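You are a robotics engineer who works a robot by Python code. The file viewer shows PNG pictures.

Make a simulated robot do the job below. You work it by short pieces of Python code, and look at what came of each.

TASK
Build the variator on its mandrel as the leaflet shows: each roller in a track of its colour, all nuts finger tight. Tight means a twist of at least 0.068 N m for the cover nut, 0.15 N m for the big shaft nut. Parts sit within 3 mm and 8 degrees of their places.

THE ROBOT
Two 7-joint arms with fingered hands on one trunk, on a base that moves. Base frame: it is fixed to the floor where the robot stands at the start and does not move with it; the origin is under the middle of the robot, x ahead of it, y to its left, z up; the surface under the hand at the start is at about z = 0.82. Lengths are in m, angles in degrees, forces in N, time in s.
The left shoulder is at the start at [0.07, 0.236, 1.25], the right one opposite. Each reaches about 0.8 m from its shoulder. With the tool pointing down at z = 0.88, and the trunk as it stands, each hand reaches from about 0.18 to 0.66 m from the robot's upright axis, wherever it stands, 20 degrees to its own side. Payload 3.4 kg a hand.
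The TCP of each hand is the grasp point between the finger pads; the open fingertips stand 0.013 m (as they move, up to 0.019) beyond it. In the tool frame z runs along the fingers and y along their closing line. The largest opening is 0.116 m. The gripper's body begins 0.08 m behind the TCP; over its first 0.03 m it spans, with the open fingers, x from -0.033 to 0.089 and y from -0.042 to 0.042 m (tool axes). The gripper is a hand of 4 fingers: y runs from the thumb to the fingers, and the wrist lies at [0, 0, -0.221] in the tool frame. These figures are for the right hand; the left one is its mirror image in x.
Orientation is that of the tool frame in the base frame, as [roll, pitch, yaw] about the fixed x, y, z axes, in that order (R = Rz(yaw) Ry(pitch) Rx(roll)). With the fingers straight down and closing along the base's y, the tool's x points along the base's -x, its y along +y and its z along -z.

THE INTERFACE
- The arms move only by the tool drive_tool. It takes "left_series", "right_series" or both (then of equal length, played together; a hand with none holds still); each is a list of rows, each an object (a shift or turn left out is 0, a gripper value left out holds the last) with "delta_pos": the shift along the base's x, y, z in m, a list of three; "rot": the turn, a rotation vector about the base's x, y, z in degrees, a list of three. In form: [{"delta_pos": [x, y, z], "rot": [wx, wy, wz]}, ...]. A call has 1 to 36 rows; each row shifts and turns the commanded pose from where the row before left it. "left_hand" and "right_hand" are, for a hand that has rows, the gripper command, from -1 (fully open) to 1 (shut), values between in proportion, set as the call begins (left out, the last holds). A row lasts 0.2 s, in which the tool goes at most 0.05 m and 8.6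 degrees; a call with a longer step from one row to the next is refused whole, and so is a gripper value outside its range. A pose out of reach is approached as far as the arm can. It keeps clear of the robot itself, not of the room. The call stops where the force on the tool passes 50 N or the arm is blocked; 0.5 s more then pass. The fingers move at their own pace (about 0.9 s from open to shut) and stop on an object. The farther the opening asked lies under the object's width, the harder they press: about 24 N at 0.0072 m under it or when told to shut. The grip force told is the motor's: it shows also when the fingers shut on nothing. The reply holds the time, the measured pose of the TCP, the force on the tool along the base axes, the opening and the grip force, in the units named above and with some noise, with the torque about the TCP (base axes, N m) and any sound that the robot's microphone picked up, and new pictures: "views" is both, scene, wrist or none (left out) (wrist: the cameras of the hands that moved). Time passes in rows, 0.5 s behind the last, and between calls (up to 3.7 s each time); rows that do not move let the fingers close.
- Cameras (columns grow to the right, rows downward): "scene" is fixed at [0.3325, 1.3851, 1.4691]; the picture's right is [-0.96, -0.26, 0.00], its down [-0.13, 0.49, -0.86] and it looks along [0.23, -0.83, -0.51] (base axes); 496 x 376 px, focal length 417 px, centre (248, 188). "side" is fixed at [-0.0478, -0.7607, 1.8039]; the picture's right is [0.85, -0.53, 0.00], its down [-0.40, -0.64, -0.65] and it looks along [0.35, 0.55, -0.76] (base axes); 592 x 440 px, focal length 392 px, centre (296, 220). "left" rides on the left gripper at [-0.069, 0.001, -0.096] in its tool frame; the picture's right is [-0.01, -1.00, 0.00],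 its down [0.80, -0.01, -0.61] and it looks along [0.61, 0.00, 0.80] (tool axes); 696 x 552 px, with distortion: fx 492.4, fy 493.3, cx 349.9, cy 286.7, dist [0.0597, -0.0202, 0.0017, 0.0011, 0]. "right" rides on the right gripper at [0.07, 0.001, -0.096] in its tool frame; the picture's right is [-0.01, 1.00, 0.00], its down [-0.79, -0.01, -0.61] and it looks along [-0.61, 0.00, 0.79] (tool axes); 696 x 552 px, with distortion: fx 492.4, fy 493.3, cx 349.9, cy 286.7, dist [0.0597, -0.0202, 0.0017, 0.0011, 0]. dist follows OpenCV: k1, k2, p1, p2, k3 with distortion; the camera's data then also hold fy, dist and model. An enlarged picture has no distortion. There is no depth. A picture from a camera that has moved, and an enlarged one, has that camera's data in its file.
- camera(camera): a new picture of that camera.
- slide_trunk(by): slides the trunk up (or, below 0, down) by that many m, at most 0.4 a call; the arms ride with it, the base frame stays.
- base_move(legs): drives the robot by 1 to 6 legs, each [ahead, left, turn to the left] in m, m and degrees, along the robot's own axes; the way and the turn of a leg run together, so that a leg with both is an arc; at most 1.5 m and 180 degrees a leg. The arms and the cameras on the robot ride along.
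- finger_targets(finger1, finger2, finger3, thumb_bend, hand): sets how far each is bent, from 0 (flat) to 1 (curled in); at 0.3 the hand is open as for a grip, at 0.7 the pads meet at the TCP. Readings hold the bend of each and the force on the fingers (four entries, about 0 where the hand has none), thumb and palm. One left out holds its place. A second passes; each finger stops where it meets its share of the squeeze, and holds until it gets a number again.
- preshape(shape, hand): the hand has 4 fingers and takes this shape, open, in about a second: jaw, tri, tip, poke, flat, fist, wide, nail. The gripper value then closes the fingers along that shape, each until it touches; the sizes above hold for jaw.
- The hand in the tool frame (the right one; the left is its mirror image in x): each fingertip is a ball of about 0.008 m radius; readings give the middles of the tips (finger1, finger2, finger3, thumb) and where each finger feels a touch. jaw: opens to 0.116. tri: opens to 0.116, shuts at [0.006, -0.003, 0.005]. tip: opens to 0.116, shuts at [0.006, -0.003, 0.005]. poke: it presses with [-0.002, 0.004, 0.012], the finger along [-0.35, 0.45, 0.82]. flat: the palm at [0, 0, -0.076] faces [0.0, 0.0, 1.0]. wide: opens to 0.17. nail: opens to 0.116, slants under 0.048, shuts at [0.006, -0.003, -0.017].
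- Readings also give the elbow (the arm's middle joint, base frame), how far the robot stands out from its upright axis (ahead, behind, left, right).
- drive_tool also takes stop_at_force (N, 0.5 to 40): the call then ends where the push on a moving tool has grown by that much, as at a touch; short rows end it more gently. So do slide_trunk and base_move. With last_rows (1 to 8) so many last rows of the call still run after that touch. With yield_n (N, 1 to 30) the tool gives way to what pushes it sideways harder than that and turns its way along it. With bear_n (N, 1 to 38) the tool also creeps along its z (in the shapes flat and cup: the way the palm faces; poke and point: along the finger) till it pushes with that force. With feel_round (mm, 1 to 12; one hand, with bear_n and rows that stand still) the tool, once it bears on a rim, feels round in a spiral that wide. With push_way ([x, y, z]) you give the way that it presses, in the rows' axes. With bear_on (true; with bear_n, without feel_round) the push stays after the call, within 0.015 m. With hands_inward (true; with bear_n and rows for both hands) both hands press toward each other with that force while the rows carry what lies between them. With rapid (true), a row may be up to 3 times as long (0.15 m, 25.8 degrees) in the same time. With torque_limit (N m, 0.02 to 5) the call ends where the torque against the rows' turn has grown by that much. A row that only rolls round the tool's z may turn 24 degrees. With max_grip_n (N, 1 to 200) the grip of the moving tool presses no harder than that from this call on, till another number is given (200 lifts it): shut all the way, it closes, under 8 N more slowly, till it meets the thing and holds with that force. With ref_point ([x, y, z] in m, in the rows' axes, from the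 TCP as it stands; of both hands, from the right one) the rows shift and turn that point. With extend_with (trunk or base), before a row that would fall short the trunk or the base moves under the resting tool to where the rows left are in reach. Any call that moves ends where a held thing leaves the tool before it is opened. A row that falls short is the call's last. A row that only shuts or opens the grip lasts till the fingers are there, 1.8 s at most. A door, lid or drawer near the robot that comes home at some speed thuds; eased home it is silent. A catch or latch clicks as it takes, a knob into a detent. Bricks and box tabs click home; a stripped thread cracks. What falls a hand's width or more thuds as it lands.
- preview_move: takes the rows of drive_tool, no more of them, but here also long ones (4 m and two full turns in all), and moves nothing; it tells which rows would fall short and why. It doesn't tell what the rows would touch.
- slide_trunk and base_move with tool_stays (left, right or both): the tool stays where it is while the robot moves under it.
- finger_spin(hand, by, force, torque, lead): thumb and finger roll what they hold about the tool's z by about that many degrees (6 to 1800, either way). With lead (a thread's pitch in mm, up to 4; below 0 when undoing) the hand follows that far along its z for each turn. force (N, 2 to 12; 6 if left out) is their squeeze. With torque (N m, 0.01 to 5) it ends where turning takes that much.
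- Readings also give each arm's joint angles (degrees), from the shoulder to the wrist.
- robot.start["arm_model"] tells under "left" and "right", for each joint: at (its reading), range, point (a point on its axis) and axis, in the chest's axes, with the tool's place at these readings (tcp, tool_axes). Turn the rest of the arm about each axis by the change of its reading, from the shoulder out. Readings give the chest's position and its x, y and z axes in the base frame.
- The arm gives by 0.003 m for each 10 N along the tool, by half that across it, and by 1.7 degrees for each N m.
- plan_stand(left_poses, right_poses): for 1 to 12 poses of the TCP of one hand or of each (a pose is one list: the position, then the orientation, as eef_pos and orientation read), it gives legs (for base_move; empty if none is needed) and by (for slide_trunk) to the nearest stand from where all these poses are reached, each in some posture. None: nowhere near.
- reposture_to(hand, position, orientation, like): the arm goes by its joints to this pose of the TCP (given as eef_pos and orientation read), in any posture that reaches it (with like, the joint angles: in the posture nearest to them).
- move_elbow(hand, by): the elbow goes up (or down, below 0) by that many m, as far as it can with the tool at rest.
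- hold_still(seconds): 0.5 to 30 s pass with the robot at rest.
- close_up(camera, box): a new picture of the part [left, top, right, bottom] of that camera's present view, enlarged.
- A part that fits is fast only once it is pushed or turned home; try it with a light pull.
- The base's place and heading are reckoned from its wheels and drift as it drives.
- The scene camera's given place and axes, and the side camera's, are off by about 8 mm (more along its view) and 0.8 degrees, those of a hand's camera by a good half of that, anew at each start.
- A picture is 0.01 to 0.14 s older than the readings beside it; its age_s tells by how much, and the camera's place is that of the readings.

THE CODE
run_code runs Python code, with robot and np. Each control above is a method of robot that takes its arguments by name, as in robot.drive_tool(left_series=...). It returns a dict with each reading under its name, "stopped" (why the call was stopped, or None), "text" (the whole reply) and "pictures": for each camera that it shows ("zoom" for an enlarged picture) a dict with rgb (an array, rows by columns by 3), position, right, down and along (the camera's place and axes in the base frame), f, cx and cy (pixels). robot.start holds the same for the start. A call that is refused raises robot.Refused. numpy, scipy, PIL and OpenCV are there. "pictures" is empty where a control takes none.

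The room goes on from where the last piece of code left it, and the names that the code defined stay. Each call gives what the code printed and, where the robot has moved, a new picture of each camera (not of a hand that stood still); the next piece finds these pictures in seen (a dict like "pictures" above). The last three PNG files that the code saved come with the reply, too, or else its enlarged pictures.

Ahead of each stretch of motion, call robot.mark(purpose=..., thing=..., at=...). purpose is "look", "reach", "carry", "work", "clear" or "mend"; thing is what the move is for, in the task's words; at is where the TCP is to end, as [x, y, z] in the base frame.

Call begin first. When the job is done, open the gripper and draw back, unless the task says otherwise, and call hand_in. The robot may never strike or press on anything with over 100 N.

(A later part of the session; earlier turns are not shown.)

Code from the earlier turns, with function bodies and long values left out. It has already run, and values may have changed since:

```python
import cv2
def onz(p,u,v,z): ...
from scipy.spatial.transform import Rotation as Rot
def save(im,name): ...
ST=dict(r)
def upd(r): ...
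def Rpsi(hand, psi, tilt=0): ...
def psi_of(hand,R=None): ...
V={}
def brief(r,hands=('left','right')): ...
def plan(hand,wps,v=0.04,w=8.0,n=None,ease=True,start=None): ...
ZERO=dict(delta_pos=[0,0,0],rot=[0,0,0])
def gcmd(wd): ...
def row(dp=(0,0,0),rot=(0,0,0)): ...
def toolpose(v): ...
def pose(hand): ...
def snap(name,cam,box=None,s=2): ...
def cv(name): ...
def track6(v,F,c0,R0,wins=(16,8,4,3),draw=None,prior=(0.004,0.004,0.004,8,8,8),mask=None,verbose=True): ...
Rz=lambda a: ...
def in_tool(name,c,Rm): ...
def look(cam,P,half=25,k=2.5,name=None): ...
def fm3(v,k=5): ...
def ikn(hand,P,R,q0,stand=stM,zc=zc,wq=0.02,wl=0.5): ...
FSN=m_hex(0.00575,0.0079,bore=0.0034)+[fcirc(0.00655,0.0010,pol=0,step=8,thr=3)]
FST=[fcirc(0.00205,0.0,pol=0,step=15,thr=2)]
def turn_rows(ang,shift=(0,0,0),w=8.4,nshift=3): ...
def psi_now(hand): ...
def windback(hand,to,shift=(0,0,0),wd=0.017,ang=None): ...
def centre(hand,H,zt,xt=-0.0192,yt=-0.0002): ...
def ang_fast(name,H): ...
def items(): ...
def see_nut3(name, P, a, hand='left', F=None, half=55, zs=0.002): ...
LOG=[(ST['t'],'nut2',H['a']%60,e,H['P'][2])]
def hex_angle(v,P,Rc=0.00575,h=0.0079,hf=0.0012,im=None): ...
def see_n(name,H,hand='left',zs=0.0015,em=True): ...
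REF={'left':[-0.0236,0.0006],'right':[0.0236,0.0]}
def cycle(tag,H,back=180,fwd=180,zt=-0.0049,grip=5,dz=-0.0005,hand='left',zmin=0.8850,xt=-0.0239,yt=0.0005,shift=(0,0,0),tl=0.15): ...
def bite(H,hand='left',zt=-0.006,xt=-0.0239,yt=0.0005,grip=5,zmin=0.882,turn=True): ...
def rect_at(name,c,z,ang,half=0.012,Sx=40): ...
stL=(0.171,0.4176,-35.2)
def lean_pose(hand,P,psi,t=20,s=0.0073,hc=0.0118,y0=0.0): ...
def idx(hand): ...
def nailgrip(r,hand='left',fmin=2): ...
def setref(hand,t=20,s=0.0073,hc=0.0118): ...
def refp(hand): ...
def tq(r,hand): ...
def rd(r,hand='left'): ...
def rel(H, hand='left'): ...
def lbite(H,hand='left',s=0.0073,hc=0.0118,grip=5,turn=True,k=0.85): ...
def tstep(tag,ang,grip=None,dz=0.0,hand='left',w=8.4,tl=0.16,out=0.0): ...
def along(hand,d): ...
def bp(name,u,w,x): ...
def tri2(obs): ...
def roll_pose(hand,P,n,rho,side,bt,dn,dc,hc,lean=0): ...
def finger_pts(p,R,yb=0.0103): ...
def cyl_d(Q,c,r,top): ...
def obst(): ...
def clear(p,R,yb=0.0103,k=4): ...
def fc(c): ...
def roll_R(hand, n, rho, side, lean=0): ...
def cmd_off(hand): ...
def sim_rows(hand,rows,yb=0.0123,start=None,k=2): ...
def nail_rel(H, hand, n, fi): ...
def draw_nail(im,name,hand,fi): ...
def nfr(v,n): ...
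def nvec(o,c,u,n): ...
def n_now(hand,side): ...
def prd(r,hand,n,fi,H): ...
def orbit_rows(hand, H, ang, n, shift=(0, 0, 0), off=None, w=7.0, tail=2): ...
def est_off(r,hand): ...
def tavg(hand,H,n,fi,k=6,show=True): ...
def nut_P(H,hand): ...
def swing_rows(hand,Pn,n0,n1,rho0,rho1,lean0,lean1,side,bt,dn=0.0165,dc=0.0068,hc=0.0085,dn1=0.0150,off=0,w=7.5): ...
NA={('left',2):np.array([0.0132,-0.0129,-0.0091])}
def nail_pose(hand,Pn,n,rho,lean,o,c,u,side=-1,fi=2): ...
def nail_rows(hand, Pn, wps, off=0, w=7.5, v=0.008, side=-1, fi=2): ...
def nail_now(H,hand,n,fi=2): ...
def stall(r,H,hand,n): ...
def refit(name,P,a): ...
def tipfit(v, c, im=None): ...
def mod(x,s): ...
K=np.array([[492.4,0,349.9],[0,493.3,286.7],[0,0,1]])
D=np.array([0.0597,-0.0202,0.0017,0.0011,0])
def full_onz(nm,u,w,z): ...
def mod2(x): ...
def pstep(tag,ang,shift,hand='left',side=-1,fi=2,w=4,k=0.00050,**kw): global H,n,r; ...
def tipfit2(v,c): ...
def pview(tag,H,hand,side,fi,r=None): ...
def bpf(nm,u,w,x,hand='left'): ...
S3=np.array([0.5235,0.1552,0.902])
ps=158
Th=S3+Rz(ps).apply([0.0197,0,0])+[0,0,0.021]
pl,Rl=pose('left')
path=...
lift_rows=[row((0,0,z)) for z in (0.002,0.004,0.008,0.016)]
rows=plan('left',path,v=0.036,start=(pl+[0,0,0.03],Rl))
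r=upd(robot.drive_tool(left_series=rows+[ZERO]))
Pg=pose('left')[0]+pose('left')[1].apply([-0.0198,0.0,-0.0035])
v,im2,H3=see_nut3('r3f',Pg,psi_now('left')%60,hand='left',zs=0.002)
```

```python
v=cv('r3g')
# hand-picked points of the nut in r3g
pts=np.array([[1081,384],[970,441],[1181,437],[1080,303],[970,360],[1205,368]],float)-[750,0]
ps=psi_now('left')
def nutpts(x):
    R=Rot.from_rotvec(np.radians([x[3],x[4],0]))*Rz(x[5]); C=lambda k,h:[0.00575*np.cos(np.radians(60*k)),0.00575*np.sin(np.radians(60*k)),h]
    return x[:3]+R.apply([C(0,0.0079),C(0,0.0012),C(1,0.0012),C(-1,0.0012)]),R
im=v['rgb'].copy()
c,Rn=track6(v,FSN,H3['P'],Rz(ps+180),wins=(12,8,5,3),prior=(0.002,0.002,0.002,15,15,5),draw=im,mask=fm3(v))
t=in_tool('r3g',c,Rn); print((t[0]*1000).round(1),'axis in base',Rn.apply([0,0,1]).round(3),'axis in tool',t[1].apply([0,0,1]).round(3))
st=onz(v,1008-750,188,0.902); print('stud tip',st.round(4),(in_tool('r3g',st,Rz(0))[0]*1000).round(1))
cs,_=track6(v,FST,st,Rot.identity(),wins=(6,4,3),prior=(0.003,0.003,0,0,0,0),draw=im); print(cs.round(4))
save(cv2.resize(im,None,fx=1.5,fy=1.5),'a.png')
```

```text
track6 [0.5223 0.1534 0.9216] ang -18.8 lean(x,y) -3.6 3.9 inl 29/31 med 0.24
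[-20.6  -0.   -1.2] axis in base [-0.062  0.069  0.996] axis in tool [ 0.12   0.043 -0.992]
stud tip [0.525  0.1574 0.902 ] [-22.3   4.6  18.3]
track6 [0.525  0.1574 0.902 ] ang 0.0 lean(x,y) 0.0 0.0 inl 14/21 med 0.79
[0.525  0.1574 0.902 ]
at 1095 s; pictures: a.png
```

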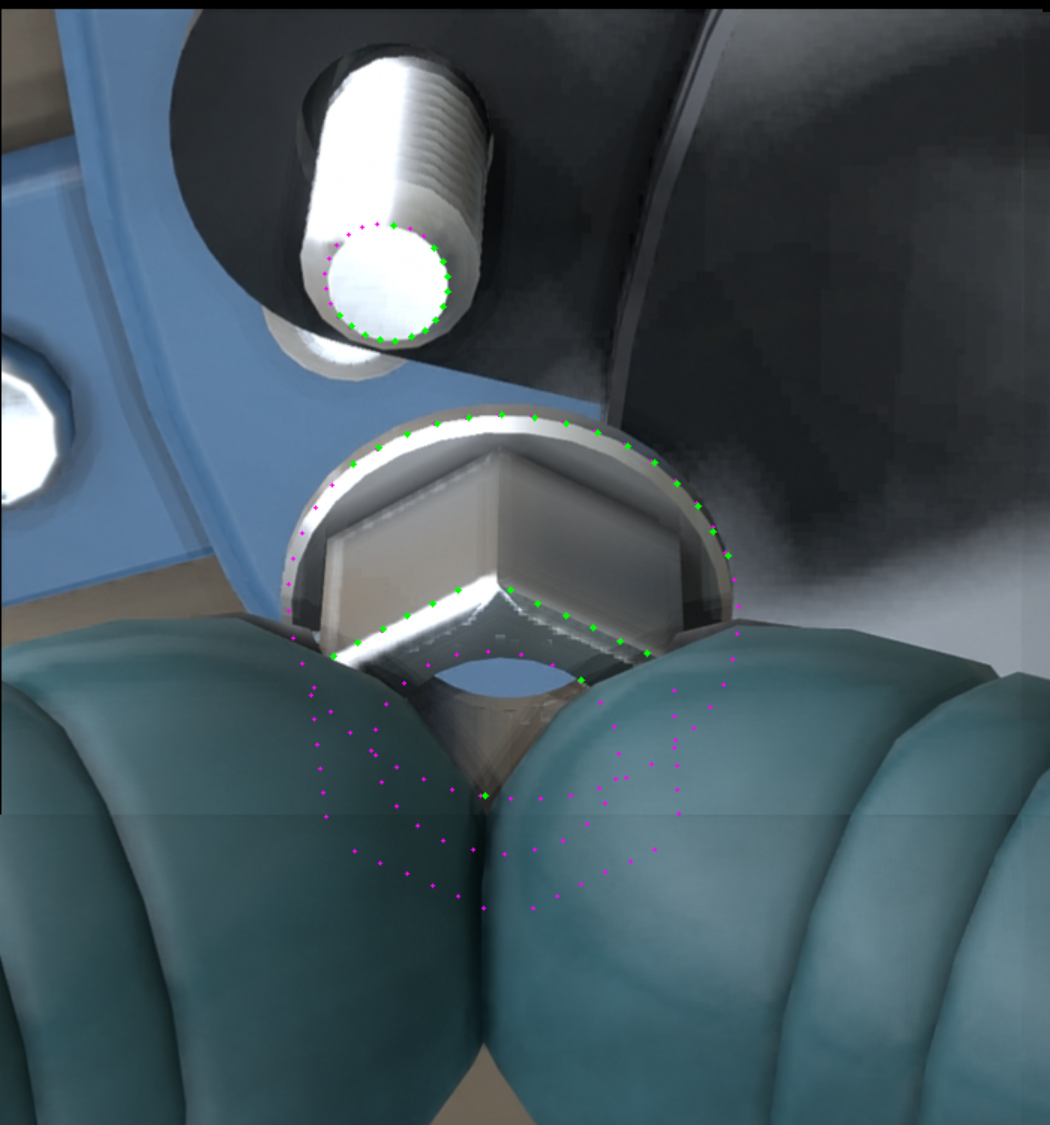

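```python
p0,R0=pose('left'); pv=toolpose(V['r3g'])[0]; dxy=np.array([0.525-0.5223,0.1574-0.1534,0]); tgt=p0+dxy
r=upd(robot.drive_tool(left_series=[row(dxy+[0,0,-0.006]),row((0,0,-0.008))]))
e=tgt-pose('left')[0]; e[2]=0; print('err',(e*1000).round(1),r['left_finger forces'],r['left_eef_pos'])
if min(r['left_finger forces'][0],r['left_finger forces'][4])>1 and not r['stopped']:
    r=upd(robot.drive_tool(left_series=[row(e*0.8+[0,0,-0.001])]+[row((0,0,-0.0025))]*5,stop_at_force=2)); rd(r,'left'); print('err',((tgt-pose('left')[0])*1000).round(1))
snap('r3h','left',[270,120,410,270],s=5); save(V['r3h']['rgb'],'a.png')
```

```text
err [-1.5 -0.9  0. ] [3.6, 0.1, 0.0, 0.1, 3.6, 0.0] [0.5064, 0.1655, 0.9063]
t 1097.9 [0.5058, 0.1671, 0.9017] psi 158.1 F(out,left,up) [-0.4  0.4  0. ] tq 0.048 gf 4.4 ff [0.0, 0.0, 0.0, 0.0, 0.1, 0.1] 
   tips [[-18.5, 6.0, -18.1], [-19.2, -5.7, -18.5]] touch None stopped in row 5 (left hand): the force on the tool changed by as much as was asked; the commanded pose now lies on the row's line, as far along as the tool got
err [-0.9 -2.5 18.5]
at 1098 s; pictures: scene, left, side, a.png
```

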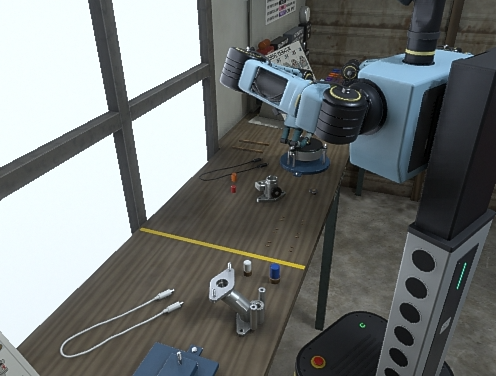

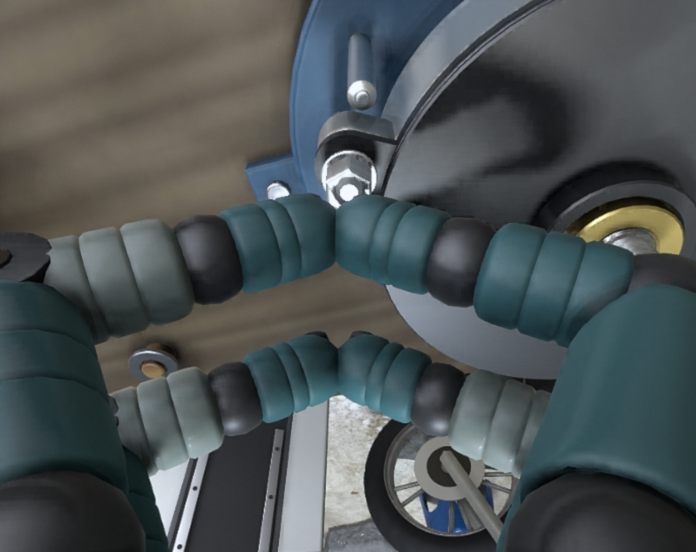

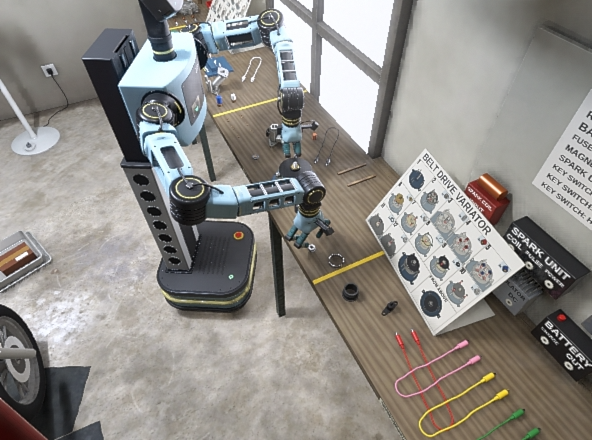

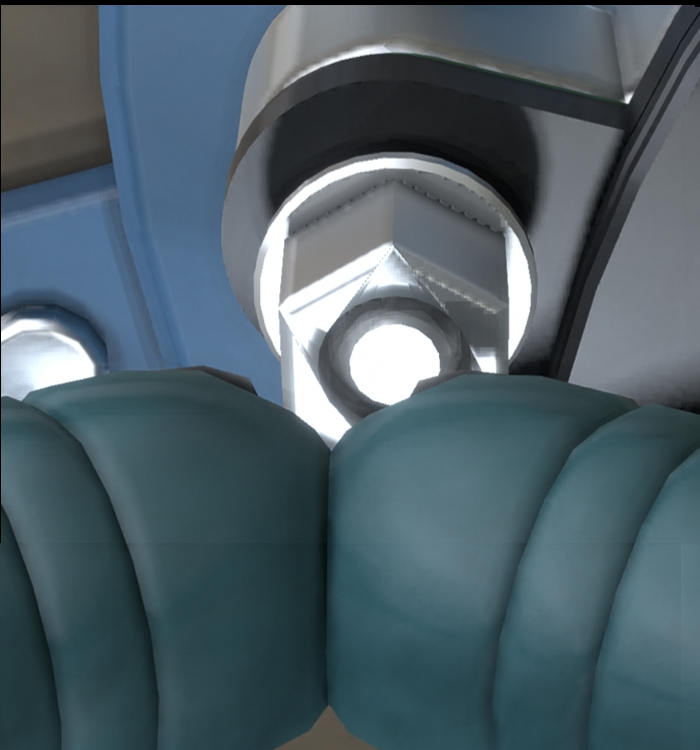

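```python
H=dict(P=np.array([0.525,0.1574,0.8945]),a=psi_now('left')%60)
im,H=see_n('r3i',H); d=centre('left',H,0.0,xt=-0.0195,yt=0.0003); print((d*1000).round(1))
robot.mark(purpose='reach',thing='small flange nut 3',at=[float(x) for x in pose('left')[0]+d])
r=upd(robot.drive_tool(left_series=[row(d*[0.9,0.9,0]),row(d*[0,0,0.5]),row(d*[0,0,0.5]),ZERO],left_hand=gcmd(0.016))); brief(r,('left',))
im,H=see_n('r3j',H); save(im,'a.png')
```

```text
track6 [0.5239 0.1572 0.8946] ang 39.4 lean(x,y) 0.0 0.0 inl 53/62 med 0.45
in tool [-20.2  -2.3   6.3]
nut [0.5239 0.1572 0.8947] a 39.0 (q 2.2) lead 0.9 in tool [-20.2  -2.3   6.3] e 7.2
[-0.3 -2.6 -6.3]
left [0.5045, 0.1645, 0.8943] [179.8, -1.8, 158.1] psi 158.1 F [-0.3, 0.1, 0.2] M [-0.03, 0.01, -0.01] w 0.015 gf 0.0 q [100.6, 10.8, -110.5, 93.4, -78.3, 71.2, 1.5]
  > left joints allow a turn about the tool's z of: [170.0, -200.0]
track6 [0.5233 0.1576 0.8927] ang 39.4 lean(x,y) 0.0 0.0 inl 47/73 med 0.67
in tool [-19.3   0.4   1.3]
nut [0.5233 0.1576 0.8928] a 41.5 (q 2.6) lead 3.4 in tool [-19.3   0.4   1.3] e 0.6
at 1099 s; pictures: scene, left, side, a.png
```

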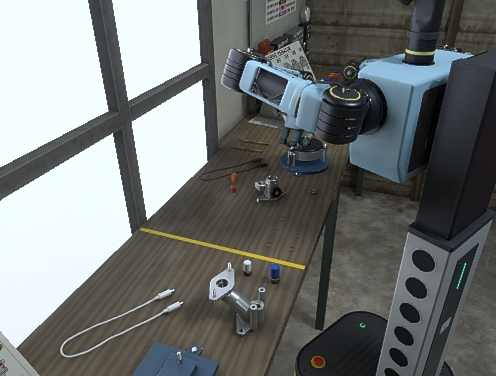

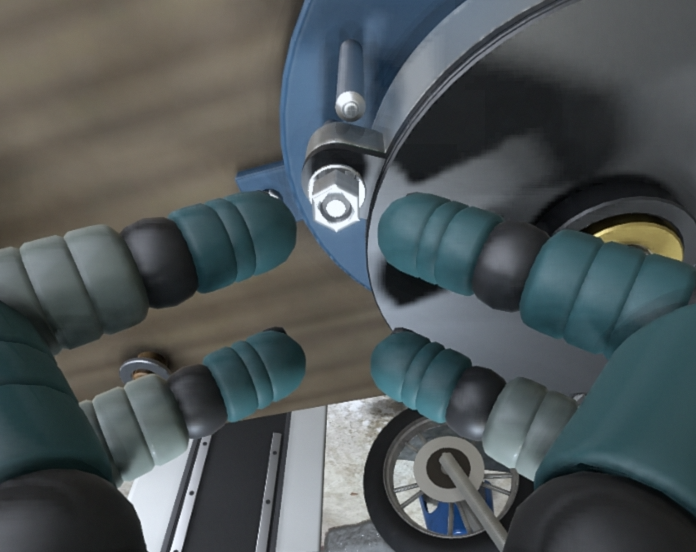

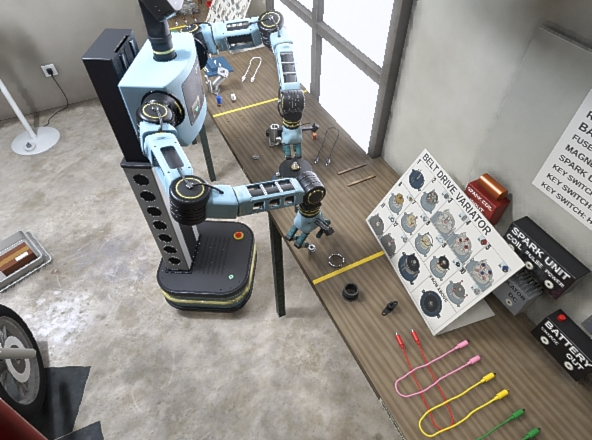

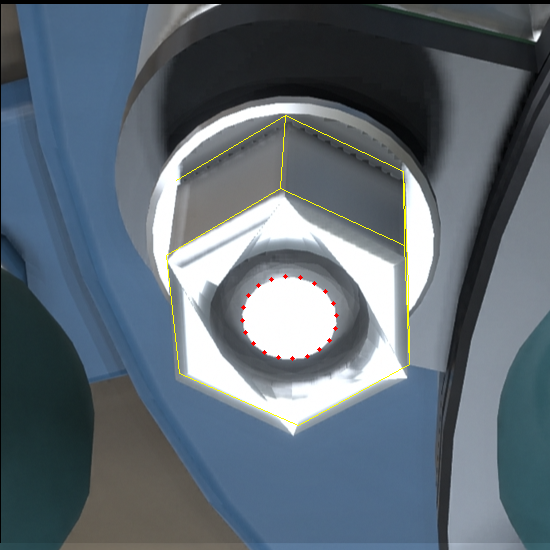

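```python
Z3=0.8945
def see3(tag,H,hand='left'):
    H=dict(H); H['P']=np.r_[H['P'][:2],Z3]; return see_n(tag,H,hand=hand,zs=0.0002)
def bite3(H,xt=-0.0195,zt=-0.0050,yt=0.0004,hand='left',zmin=0.8850):
    d=centre(hand,H,zt,xt=xt,yt=yt); d[2]=max(d[2],zmin-ST[hand+'_eef_pos'][2]); d=d*(np.abs(d)>0.0003)*0.85
    lead=(H['a']-psi_now(hand)+30)%60-30; tr=float(np.clip(lead-np.clip(lead,-3,8),-8.4,8.4))
    r=upd(robot.drive_tool(**{hand+'_series':[row(d,(0,0,tr)),ZERO,ZERO],hand+'_hand':1},max_grip_n=5,ref_point=refp(hand))); rd(r,hand); return r
def fwd3(to=-10,hand='left'):
    global Z3
    a=(psi_now(hand)-to)%360
    r=upd(robot.drive_tool(**{hand+'_series':turn_rows(-a,shift=(0,0,-a/360*0.001),nshift=20)},ref_point=refp(hand),torque_limit=0.15)); rd(r,hand); Z3-=a/360*0.001; return r
im,H=see3('r3k',H)
robot.mark(purpose='work',thing='small flange nut 3',at=[0.543,0.154,0.889])
d=centre('left',H,-0.005,xt=-0.0195,yt=0.0004); r=upd(robot.drive_tool(left_series=[row(d*[0.8,0.8,0.9]),ZERO])); im,H=see3('r3l',H)
r=bite3(H)
if nailgrip(r,'left'):
    r=fwd3(-9); im2,H=see3('r3m',H); save(np.hstack([im,im2]),'a.png'); brief(r,('left',))
```

```text
track6 [0.5237 0.1575 0.8942] ang 40.2 lean(x,y) 0.0 0.0 inl 55/70 med 0.73
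in tool [-19.7   0.4  -0.2]
nut [0.5236 0.1575 0.8941] a 41.0 (q 2.9) lead 2.9 in tool [-19.6   0.4   0. ] e -0.15
track6 [0.5238 0.1569 0.8945] ang 39.3 lean(x,y) 0.0 0.0 inl 41/58 med 0.70
in tool [-19.3  -0.2  -4.4]
nut [0.5238 0.1569 0.8946] a 42.0 (q 2.8) lead 3.9 in tool [-19.3  -0.3  -4.4] e 0.3
t 1101.2 [0.5047, 0.1635, 0.8913] psi 158.1 F(out,left,up) [-0.2 -0.7  2.8] tq 0.027 gf 5.3 ff [5.7, 0.0, 0.1, 0.0, 5.1, 0.0] 
   tips [[-19.2, 10.0, -17.9], [-18.7, -7.4, -18.5]] touch [[-19.9, 6.0, -10.1], None, None, [-17.9, -3.2, -11.3]] 
t 1106.0 [0.5429, 0.1549, 0.8922] psi 350.9 F(out,left,up) [1.8 1.6 4.5] tq 0.011 gf 5.0 ff [5.2, 0.1, 0.0, 0.0, 7.7, 0.1] 
   tips [[-19.0, 9.3, -17.8], [-18.7, -7.4, -18.5]] touch [[-20.8, 6.2, -10.1], None, None, [-18.9, -4.7, -10.0]] 
track6 [0.524  0.1572 0.8941] ang 50.2 lean(x,y) 0.0 0.0 inl 27/32 med 0.34
in tool [-19.1   1.   -2.9]
nut [0.524  0.1572 0.8941] a 53.0 (q 2.4) lead 2.1 in tool [-19.1   1.   -2.9] e 7.5
left [0.5429, 0.1549, 0.8922] [179.9, -1.8, -9.1] psi -9.1 F [2.0, 1.3, 4.5] M [0.02, 0.11, -0.02] w 0.0 gf 5.0 q [94.9, 12.7, -105.6, 89.1, -86.8, 75.7, -168.6]
  > left_touch: [[-0.0208, 0.0062, -0.0101], -, -, [-0.0189, -0.0047, -0.01]]
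  > left joints allow a turn about the tool's z of: [0.0, -340.0]
at 1106 s; pictures: scene, left, side, a.png
```

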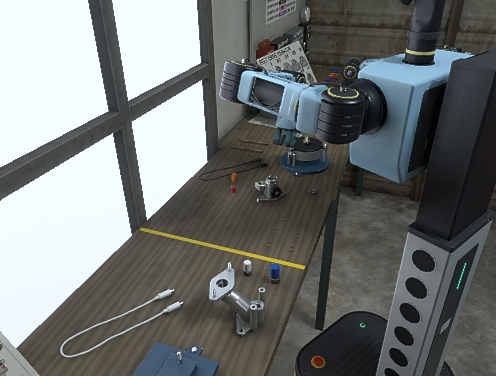

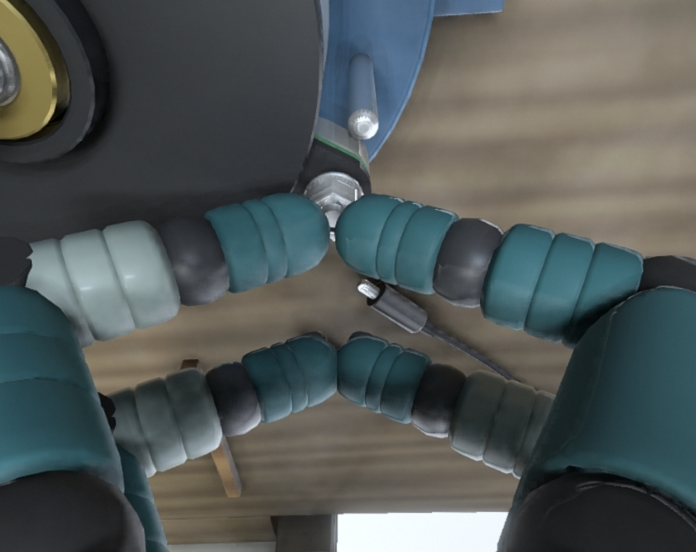

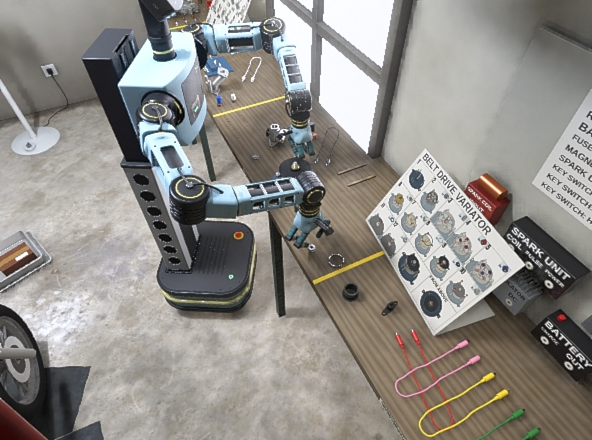

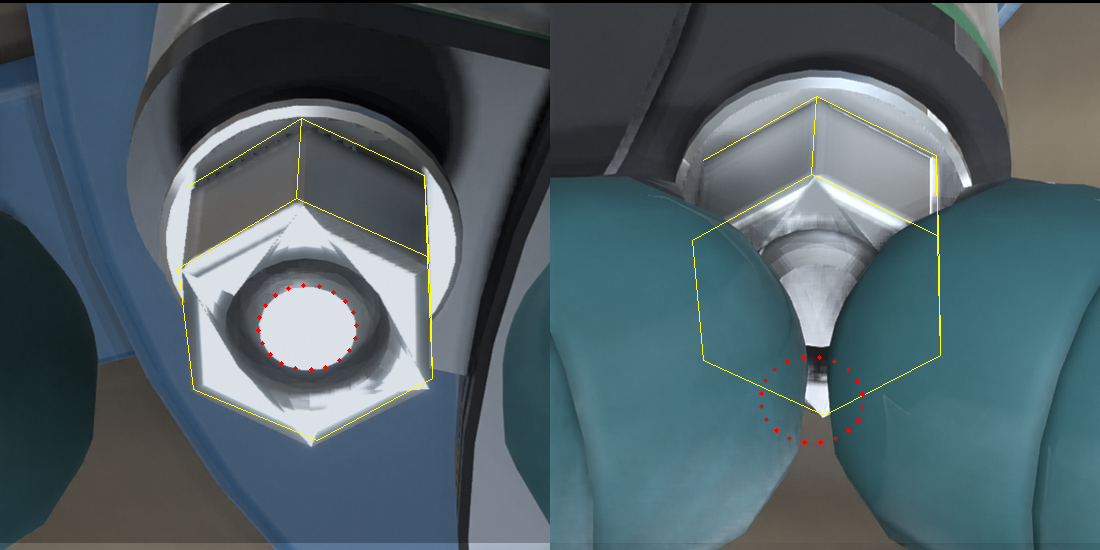

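```python
def cyc3(tag,xt=-0.0195,zt=-0.0050,back=174,to=-9):
    global H,r,Z3
    r=windback('left',None,ang=back,wd=0.016)
    im,H=see3(tag,H); LOG.append((ST['t'],tag,H['a'],H['e'],Z3))
    r=bite3(H,xt=xt,zt=zt)
    if not nailgrip(r,'left'): print('NO GRIP'); return False,im
    r=fwd3(to); Z3-=(180-back)/360*0.001
    return nailgrip(r,'left') and not r['stopped'],im
ims=[]
for k in range(2):
    ok,im=cyc3('r3n%d'%k); ims.append(im)
    if not ok: break
save(np.hstack(ims),'a.png'); print(Z3)
```

```text
track6 [0.5246 0.1564 0.894 ] ang 51.1 lean(x,y) 0.0 0.0 inl 62/76 med 0.73
in tool [-19.9  -0.2  -4.6]
nut [0.5246 0.1565 0.8939] a 51.5 (q 2.8) lead 6.8 in tool [-19.9  -0.2  -4.6] e 0.35
t 1113.8 [0.5045, 0.1617, 0.8903] psi 164.7 F(out,left,up) [-0.1 -0.   1.8] tq 0.025 gf 4.4 ff [4.1, 0.0, 0.1, 0.1, 4.2, 0.0] 
   tips [[-18.9, 9.1, -18.1], [-19.2, -7.2, -17.5]] touch [[-20.1, 6.3, -10.7], None, None, [-17.8, -4.4, -11.0]] 
t 1118.6 [0.5411, 0.1537, 0.8906] psi 350.9 F(out,left,up) [2.5 0.5 3. ] tq 0.050 gf 4.9 ff [4.5, 0.0, 0.0, 0.0, 5.3, 0.0] 
   tips [[-18.9, 9.1, -18.1], [-19.2, -7.2, -17.5]] touch [[-21.3, 4.9, -9.8], None, None, [-17.1, -5.1, -10.8]] 
track6 [0.5245 0.1564 0.8937] ang 57.1 lean(x,y) 0.0 0.0 inl 60/68 med 0.43
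in tool [-20.2  -0.3  -3.5]
nut [0.5246 0.1564 0.8938] a 53.0 (q 2.9) lead 8.0 in tool [-20.2  -0.3  -3.6] e 0.9
t 1125.5 [0.5036, 0.1617, 0.8888] psi 164.8 F(out,left,up) [-0.4 -0.1  1.8] tq -0.024 gf 5.0 ff [4.7, 0.1, 0.0, 0.0, 4.7, 0.0] 
   tips [[-19.2, 9.2, -18.2], [-18.9, -8.3, -17.6]] touch [[-21.9, 5.8, -11.1], None, None, [-17.9, -4.7, -11.0]] 
t 1130.5 [0.5427, 0.1523, 0.8884] psi 350.9 F(out,left,up) [-0.1  3.9  4. ] tq 0.017 gf 5.0 ff [3.2, 0.0, 0.1, 0.0, 7.9, 0.1] 
   tips [[-19.2, 7.7, -18.2], [-18.9, -8.3, -17.6]] touch [[-21.4, 4.7, -10.2], None, None, [-17.3, -4.8, -10.8]] 
0.893037222222222
at 1130 s; pictures: scene, side, a.png
```

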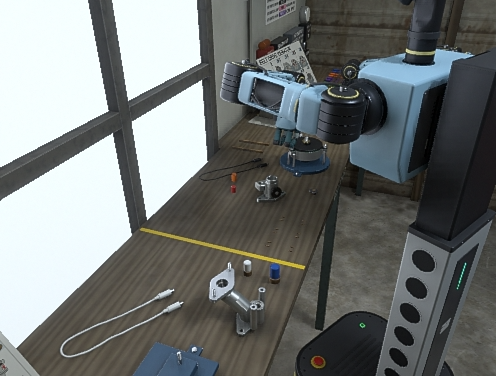

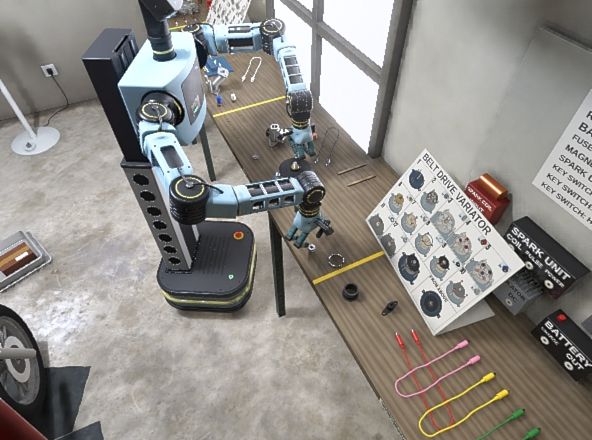

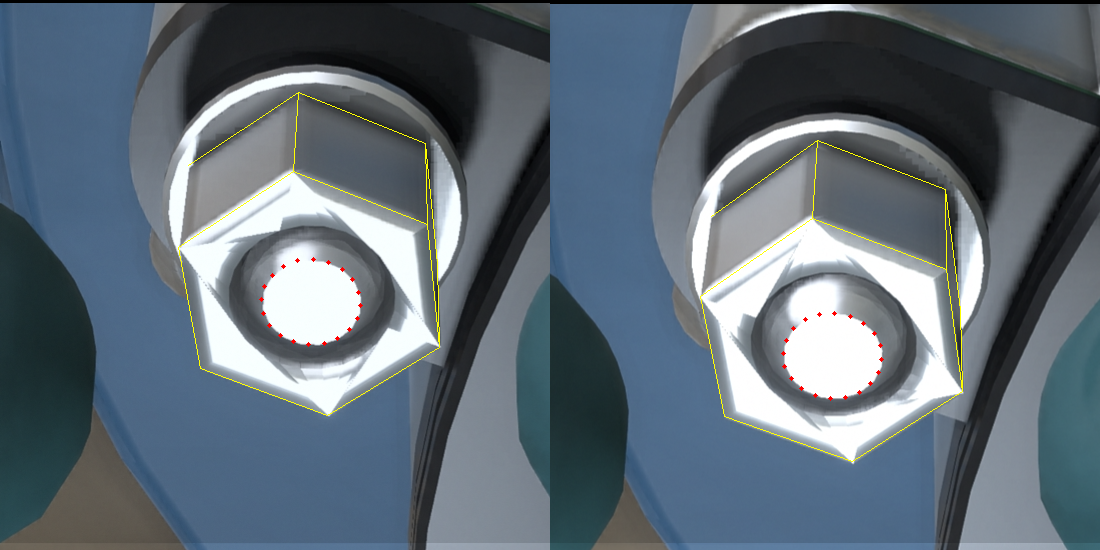

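```python
ims=[]
for k,xt in enumerate((-0.0200,-0.0215)):
    ok,im=cyc3('r3o%d'%k,xt=xt); ims.append(im)
    if not ok: break
save(np.hstack(ims),'a.png'); print(Z3)
```

```text
track6 [0.5256 0.155  0.8928] ang 53.2 lean(x,y) 0.0 0.0 inl 63/75 med 0.73
in tool [-20.9   0.1  -5.3]
nut [0.5256 0.155  0.8926] a 52.0 (q 2.8) lead 6.6 in tool [-20.8   0.2  -5.2] e 1.35
t 1138.3 [0.5044, 0.1594, 0.8894] psi 165.3 F(out,left,up) [-0.  -0.7  2.1] tq 0.019 gf 4.9 ff [5.2, 0.0, 0.0, 0.0, 4.0, 0.0] 
   tips [[-19.6, 9.2, -17.6], [-18.3, -7.7, -17.9]] touch [[-19.7, 6.1, -10.3], None, None, [-17.6, -4.3, -10.7]] 
t 1143.2 [0.5438, 0.1517, 0.8899] psi 351.0 F(out,left,up) [-1.   3.1  1.8] tq 0.020 gf 4.9 ff [2.9, 0.1, 0.0, 0.1, 6.1, 0.1] 
   tips [[-19.0, 8.1, -17.9], [-18.3, -7.7, -17.9]] touch [[-21.2, 5.0, -10.2], None, None, [-17.8, -4.9, -10.2]] 
track6 [0.5255 0.1556 0.8923] ang 52.9 lean(x,y) 0.0 0.0 inl 68/80 med 0.50
in tool [-19.5   0.9  -5.2]
nut [0.5254 0.1556 0.8922] a 52.5 (q 2.8) lead 7.5 in tool [-19.4   0.9  -5.1] e 1.85
t 1150.3 [0.5029, 0.161, 0.888] psi 165.0 F(out,left,up) [-0.1  0.2  2. ] tq -0.026 gf 5.0 ff [6.0, 0.0, 0.1, 0.0, 6.5, 0.0] 
   tips [[-19.5, 8.8, -16.9], [-18.2, -8.0, -18.1]] touch [[-21.9, 5.9, -9.7], None, None, [-18.9, -4.2, -10.3]] 
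t 1155.3 [0.5431, 0.1543, 0.8904] psi 351.0 F(out,left,up) [1.9 2.4 3.5] tq -0.003 gf 5.5 ff [6.2, 0.0, 0.0, 0.0, 9.1, 0.0] 
   tips [[-19.5, 8.8, -16.9], [-19.2, -8.6, -17.1]] touch [[-21.2, 6.7, -9.8], None, None, [-19.9, -3.8, -10.2]] 
0.8920363888888888
at 1155 s; pictures: scene, side, a.png
```

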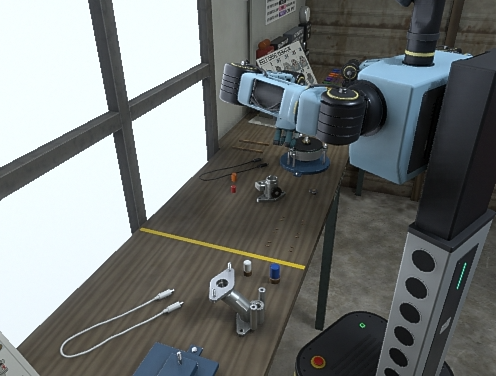

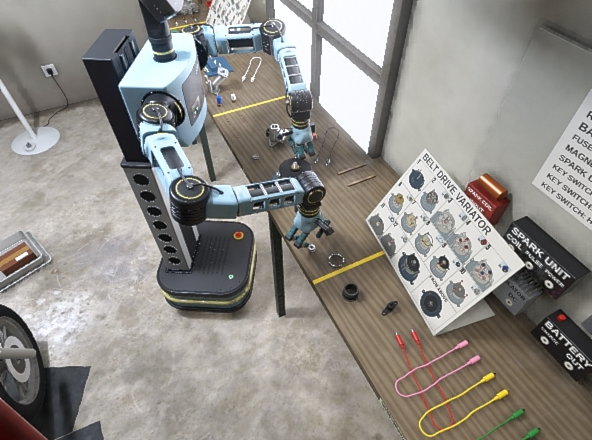

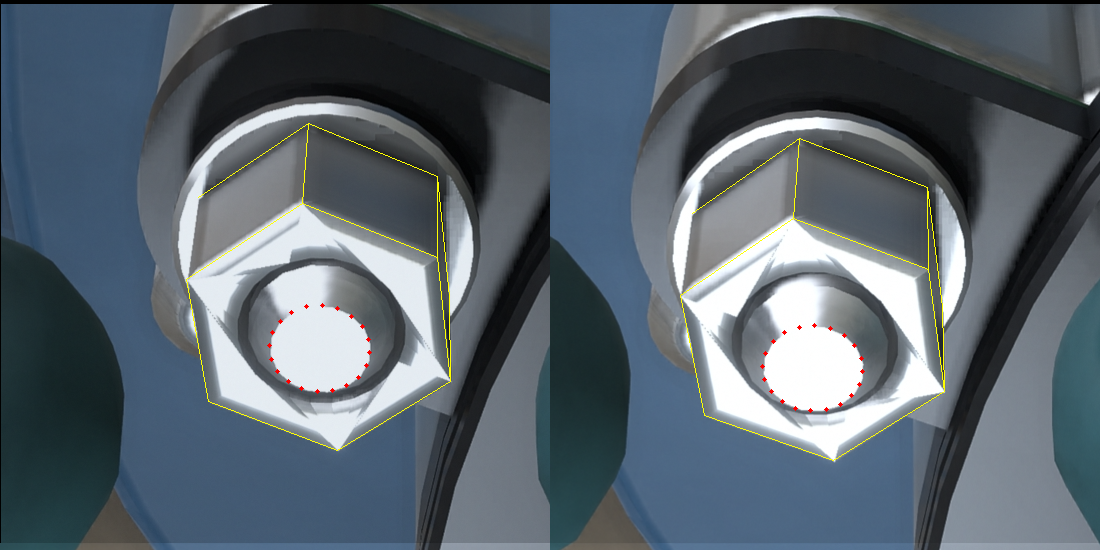

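```python
def cyc3(tag,xt=-0.0195,zt=-0.0050,back=174,to=-9):
    global H,r,Z3
    r=windback('left',None,ang=back,wd=0.016)
    im,H=see3(tag,H); LOG.append((ST['t'],tag,H['a'],H['e'],Z3))
    r=bite3(H,xt=xt,zt=zt); REF['left']=[xt,0.0,-0.010]
    if not nailgrip(r,'left'): print('NO GRIP'); return False,im
    r=fwd3(to); Z3-=(180-back)/360*0.001
    return nailgrip(r,'left') and not r['stopped'],im
REF['left']=[-0.0212,0,-0.010]
ok,im=cyc3('r3p',xt=-0.0239,zt=-0.0049); print(ok); im2,H=see3('r3pe',H); save(np.hstack([im,im2]),'a.png')
```

```text
track6 [0.5235 0.1558 0.8917] ang 52.8 lean(x,y) 0.0 0.0 inl 63/71 med 0.55
in tool [-23.6   0.1  -4.8]
nut [0.5234 0.1558 0.8916] a 52.5 (q 3.0) lead 7.5 in tool [-23.6   0.1  -4.7] e 2.35
t 1163.3 [0.4993, 0.162, 0.8896] psi 164.9 F(out,left,up) [ 0.4 -0.1  1.5] tq 0.016 gf 3.0 ff [4.2, 0.0, 0.1, 0.1, 3.4, 0.0] 
   tips [[-18.9, 9.2, -17.4], [-17.9, -8.9, -16.3]] touch [[-21.8, 6.3, -9.8], None, None, [-21.1, -4.0, -9.3]] 
t 1168.2 [0.5473, 0.1518, 0.8896] psi 350.5 F(out,left,up) [0.2 3.1 0.2] tq 0.054 gf 4.5 ff [3.4, 0.0, 0.0, 0.0, 6.9, 0.0] 
   tips [[-18.9, 8.3, -17.2], [-17.9, -8.9, -16.3]] touch [[-22.8, 5.4, -9.0], None, None, [-20.6, -5.3, -9.0]] 
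True
track6 [0.524  0.1559 0.8915] ang 61.4 lean(x,y) 0.0 0.0 inl 51/67 med 0.59
in tool [-24.2   0.3  -2.8]
nut [0.524  0.1559 0.8915] a 56.5 (q 2.8) lead 6.0 in tool [-24.2   0.3  -2.8] e 2.9
at 1168 s; pictures: scene, left, side, a.png
```

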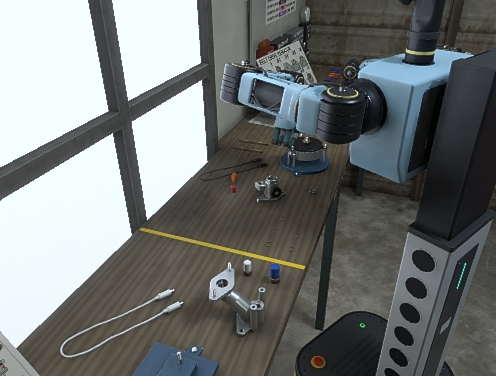

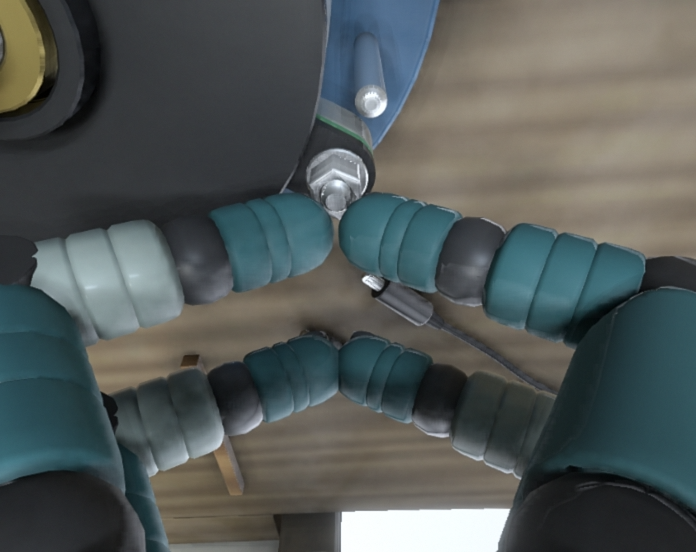

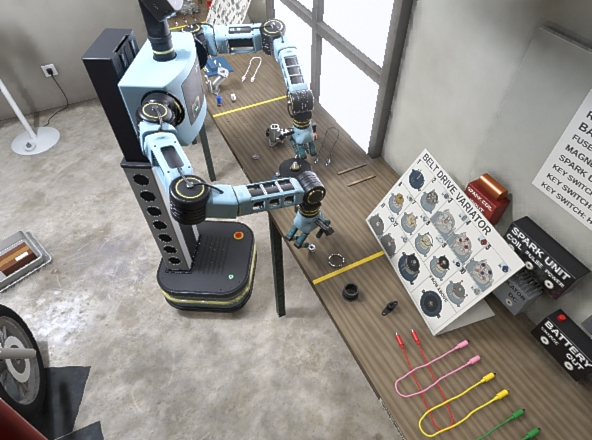

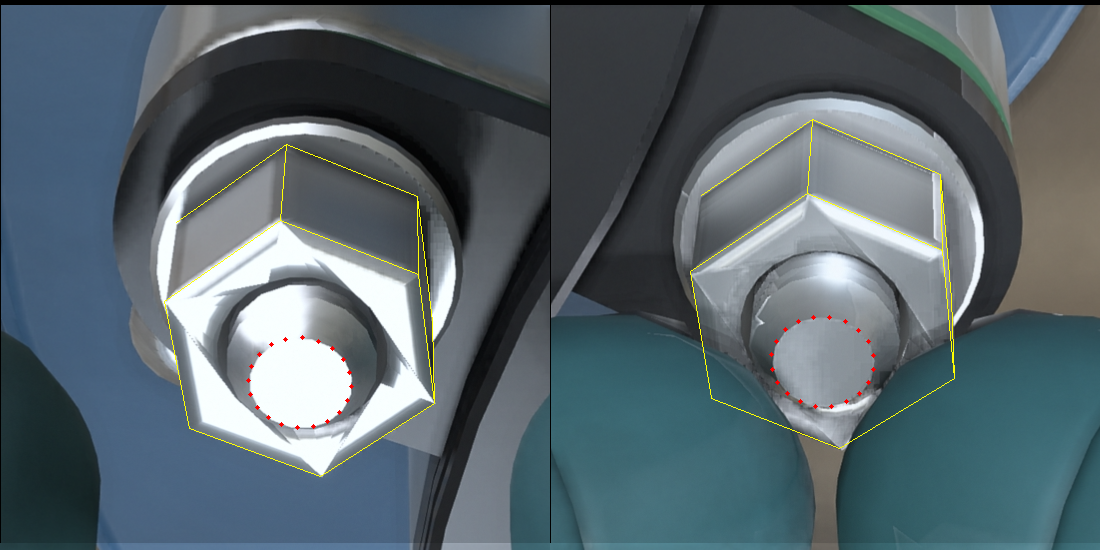

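```python
ok,im=cyc3('r3q',xt=-0.0243,zt=-0.0046); print(ok); im2,H=see3('r3qe',H); save(np.hstack([im,im2]),'a.png')
```

```text
track6 [0.5252 0.1556 0.8916] ang 57.1 lean(x,y) 0.0 0.0 inl 60/66 med 0.45
in tool [-25.1  -0.3  -3.7]
nut [0.5252 0.1556 0.8916] a 56.5 (q 2.8) lead 11.4 in tool [-25.1  -0.3  -3.8] e 2.85
t 1175.1 [0.5009, 0.159, 0.8882] psi 168.1 F(out,left,up) [ 0.9 -0.6  1.7] tq 0.010 gf 4.4 ff [5.5, 0.0, 0.0, 0.0, 4.7, 0.0] 
   tips [[-19.2, 8.9, -17.9], [-19.1, -8.5, -16.6]] touch [[-22.2, 5.8, -11.1], None, None, [-22.5, -4.8, -10.0]] 
t 1180.0 [0.5481, 0.1519, 0.8867] psi 351.0 F(out,left,up) [-1.3  0.7  2.5] tq 0.007 gf 5.4 ff [3.8, 0.1, 0.1, 0.0, 5.6, 0.1] 
   tips [[-19.0, 8.6, -18.8], [-19.1, -8.5, -16.6]] touch [[-22.2, 5.4, -9.8], None, None, [-21.8, -5.0, -10.8]] 
True
track6 [0.5238 0.1562 0.891 ] ang 53.3 lean(x,y) 0.0 0.0 inl 47/67 med 0.58
in tool [-25.4  -0.2  -4.5]
nut [0.5239 0.1562 0.8909] a 56.0 (q 2.5) lead 5.0 in tool [-25.4  -0.2  -4.4] e 3.2
at 1180 s; pictures: scene, side, a.png
```

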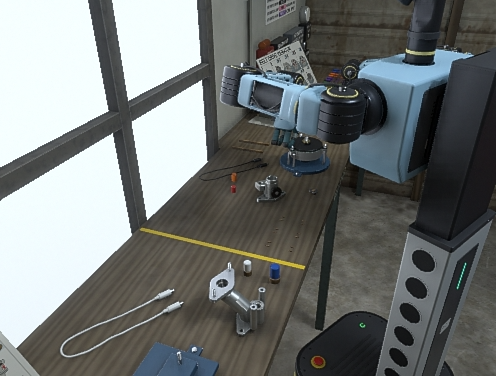

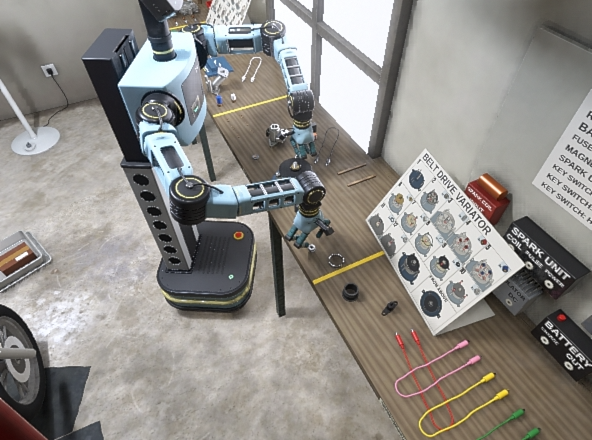

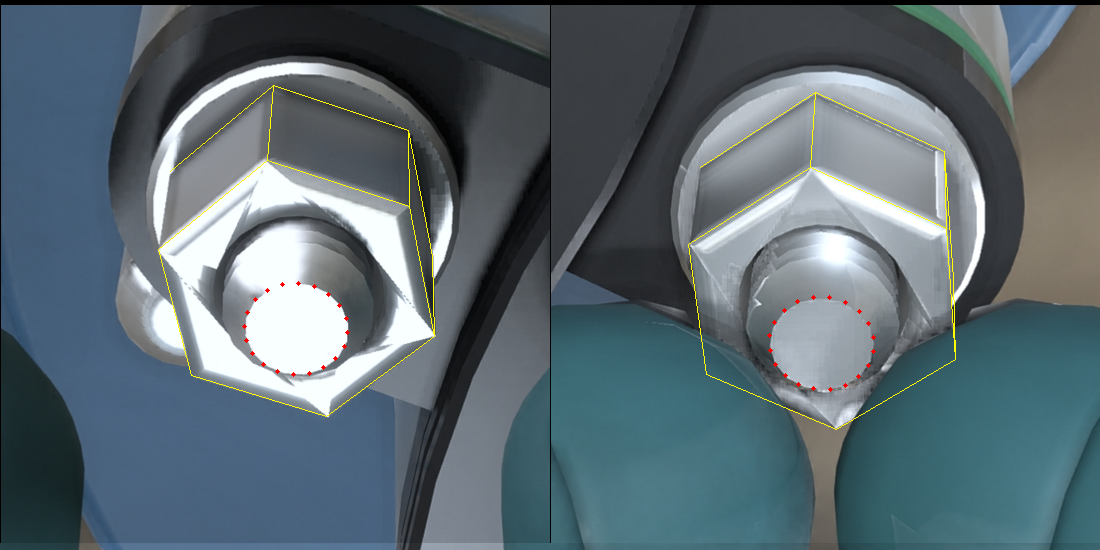

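```python
REF['left']=[-0.025,0,-0.010]
ok,im=cyc3('r3r',xt=-0.0250,zt=-0.0044); print(ok); im2,H=see3('r3re',H); save(np.hstack([im,im2]),'a.png')
```

```text
track6 [0.5248 0.1545 0.8912] ang 55.3 lean(x,y) 0.0 0.0 inl 62/72 med 0.59
in tool [-26.2   0.6  -3.6]
nut [0.5248 0.1545 0.8913] a 55.0 (q 3.0) lead 10.1 in tool [-26.2   0.6  -3.7] e 3.35
t 1187.0 [0.5004, 0.1596, 0.8878] psi 167.0 F(out,left,up) [0.4 0.9 0.5] tq -0.023 gf 4.5 ff [4.6, 0.0, 0.0, 0.0, 5.0, 0.0] 
   tips [[-19.3, 9.0, -17.9], [-19.0, -7.9, -17.0]] touch [[-23.4, 6.5, -9.9], None, None, [-22.7, -5.4, -8.9]] 
t 1191.9 [0.5501, 0.151, 0.8863] psi 351.1 F(out,left,up) [-1.5  1.6  1.6] tq 0.020 gf 5.0 ff [3.7, 0.0, 0.0, 0.1, 6.2, 0.0] 
   tips [[-19.8, 7.8, -18.2], [-19.0, -7.9, -17.0]] touch [[-23.0, 5.4, -10.0], None, None, [-23.0, -4.7, -8.7]] 
True
track6 [0.5245 0.1554 0.8904] ang 59.1 lean(x,y) 0.0 0.0 inl 48/70 med 0.75
in tool [-26.3   0.2  -4.6]
nut [0.5245 0.1554 0.8902] a 58.0 (q 2.6) lead 6.9 in tool [-26.3   0.2  -4.4] e 3.7
at 1192 s; pictures: scene, side, a.png
```

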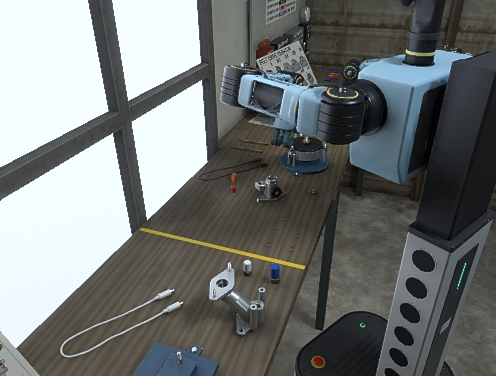

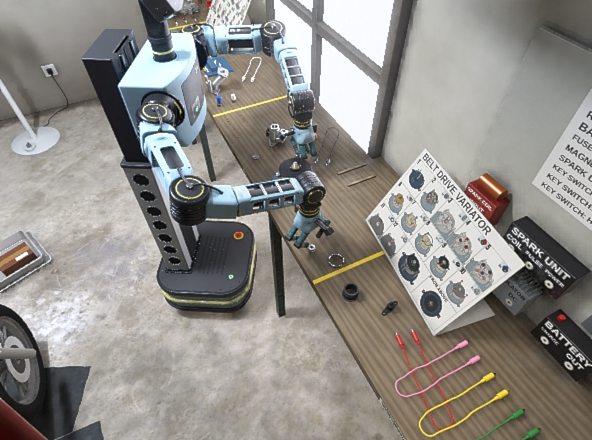

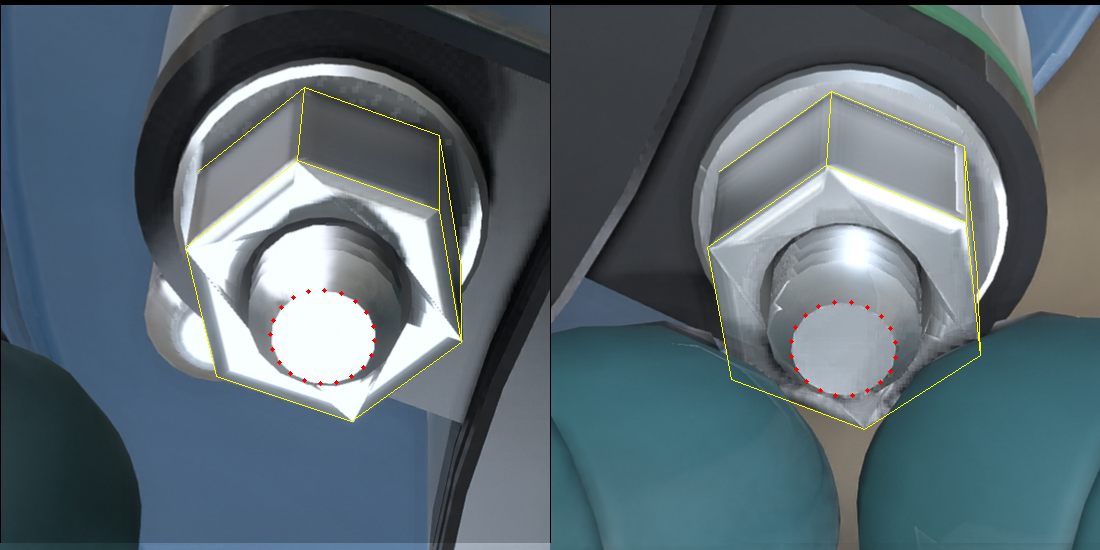

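```python
NA['left',0]=np.array([-0.0132,0.0129,-0.0091])   # ccw end when the camera is on the clockwise side
P3=np.array([0.5243,0.1555,0.8906])
for side,fi in ((-1,2),(1,0)):
    q=list(ST['left_joint angles']); print('side',side)
    if side==1: q[6]+=180
    for nn in (88,60,30,0,-20):
        p,R=nail_pose('left',P3,nn,48,-5,0.005,-0.0065,0.003,side=side,fi=fi); e,q=ikn('left',p,R,q,stand=stL,zc=1.164); print('  ',nn,p.round(3),'psi %.0f'%psi_of('left',R),'e %.1f'%e,q.round(0),fc([c for c in clear(p,R,0.0142,8) if '53' not in c[1]][:2]))
print(ST['chest position'],ST['left_joint angles'])
```

```text
side -1
   88 [0.505 0.146 0.898] psi -2 e 0.0 [  68.   45.  -91.  123. -133.   40. -144.] 5.5 cover x-19 s-1 k0.0 | 27.2 boss x-19 s1 k0.0
   60 [0.502 0.156 0.898] psi -30 e 0.0 [ 116.   24. -144.  110. -159.  -16. -105.] 15.2 cover x19 s-1 k0.0 | 36.2 boss x19 s1 k0.0
   30 [0.506 0.167 0.898] psi -60 e 40.9 [ 109.   17. -144.   90. -161.  -46. -121.] 14.5 cover x19 s-1 k0.0 | 35.9 boss x19 s1 k0.0
   0 [0.514 0.175 0.898] psi -90 e 91.9 [  98.    6. -144.   63. -161.  -78. -131.] 11.2 cover x19 s-1 k0.0 | 37.4 boss x19 s1 k0.0
   -20 [0.521 0.177 0.898] psi -110 e 127.9 [  80.   -7. -144.   20. -161. -112. -131.] 7.9 cover x19 s-1 k0.0 | 34.9 base x19 s-1 k2.0
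side 1
   88 [0.505 0.146 0.898] psi 178 e 0.0 [  67.   45.  -90.  123. -133.   40.   35.] 5.5 cover x19 s1 k0.0 | 27.2 boss x19 s-1 k0.0
   60 [0.502 0.156 0.898] psi 150 e 0.0 [ 59.  44. -76. 110. -87.  47. -29.] 15.2 cover x-19 s1 k0.0 | 36.2 boss x-19 s-1 k0.0
   30 [0.506 0.167 0.898] psi 120 e 0.0 [ 60.  32. -71.  88. -69.  74. -67.] 14.5 cover x-19 s1 k0.0 | 35.9 boss x-19 s-1 k0.0
   0 [0.514 0.175 0.898] psi 90 e 0.0 [ 68.  14. -75.  61. -66.  99. -96.] 11.2 cover x-19 s1 k0.0 | 37.4 boss x-19 s-1 k0.0
   -20 [0.521 0.177 0.898] psi 70 e 0.0 [  76.   -1.  -86.   37.  -64.  112. -119.] 7.9 cover x-19 s1 k0.0 | 34.9 base x-19 s1 k2.0
[0.1747, 0.4171, 1.1691] [93.1, 12.8, -104.1, 87.2, -88.0, 77.0, -170.0]
at 1192 s; pictures: none, as the robot has not moved
```

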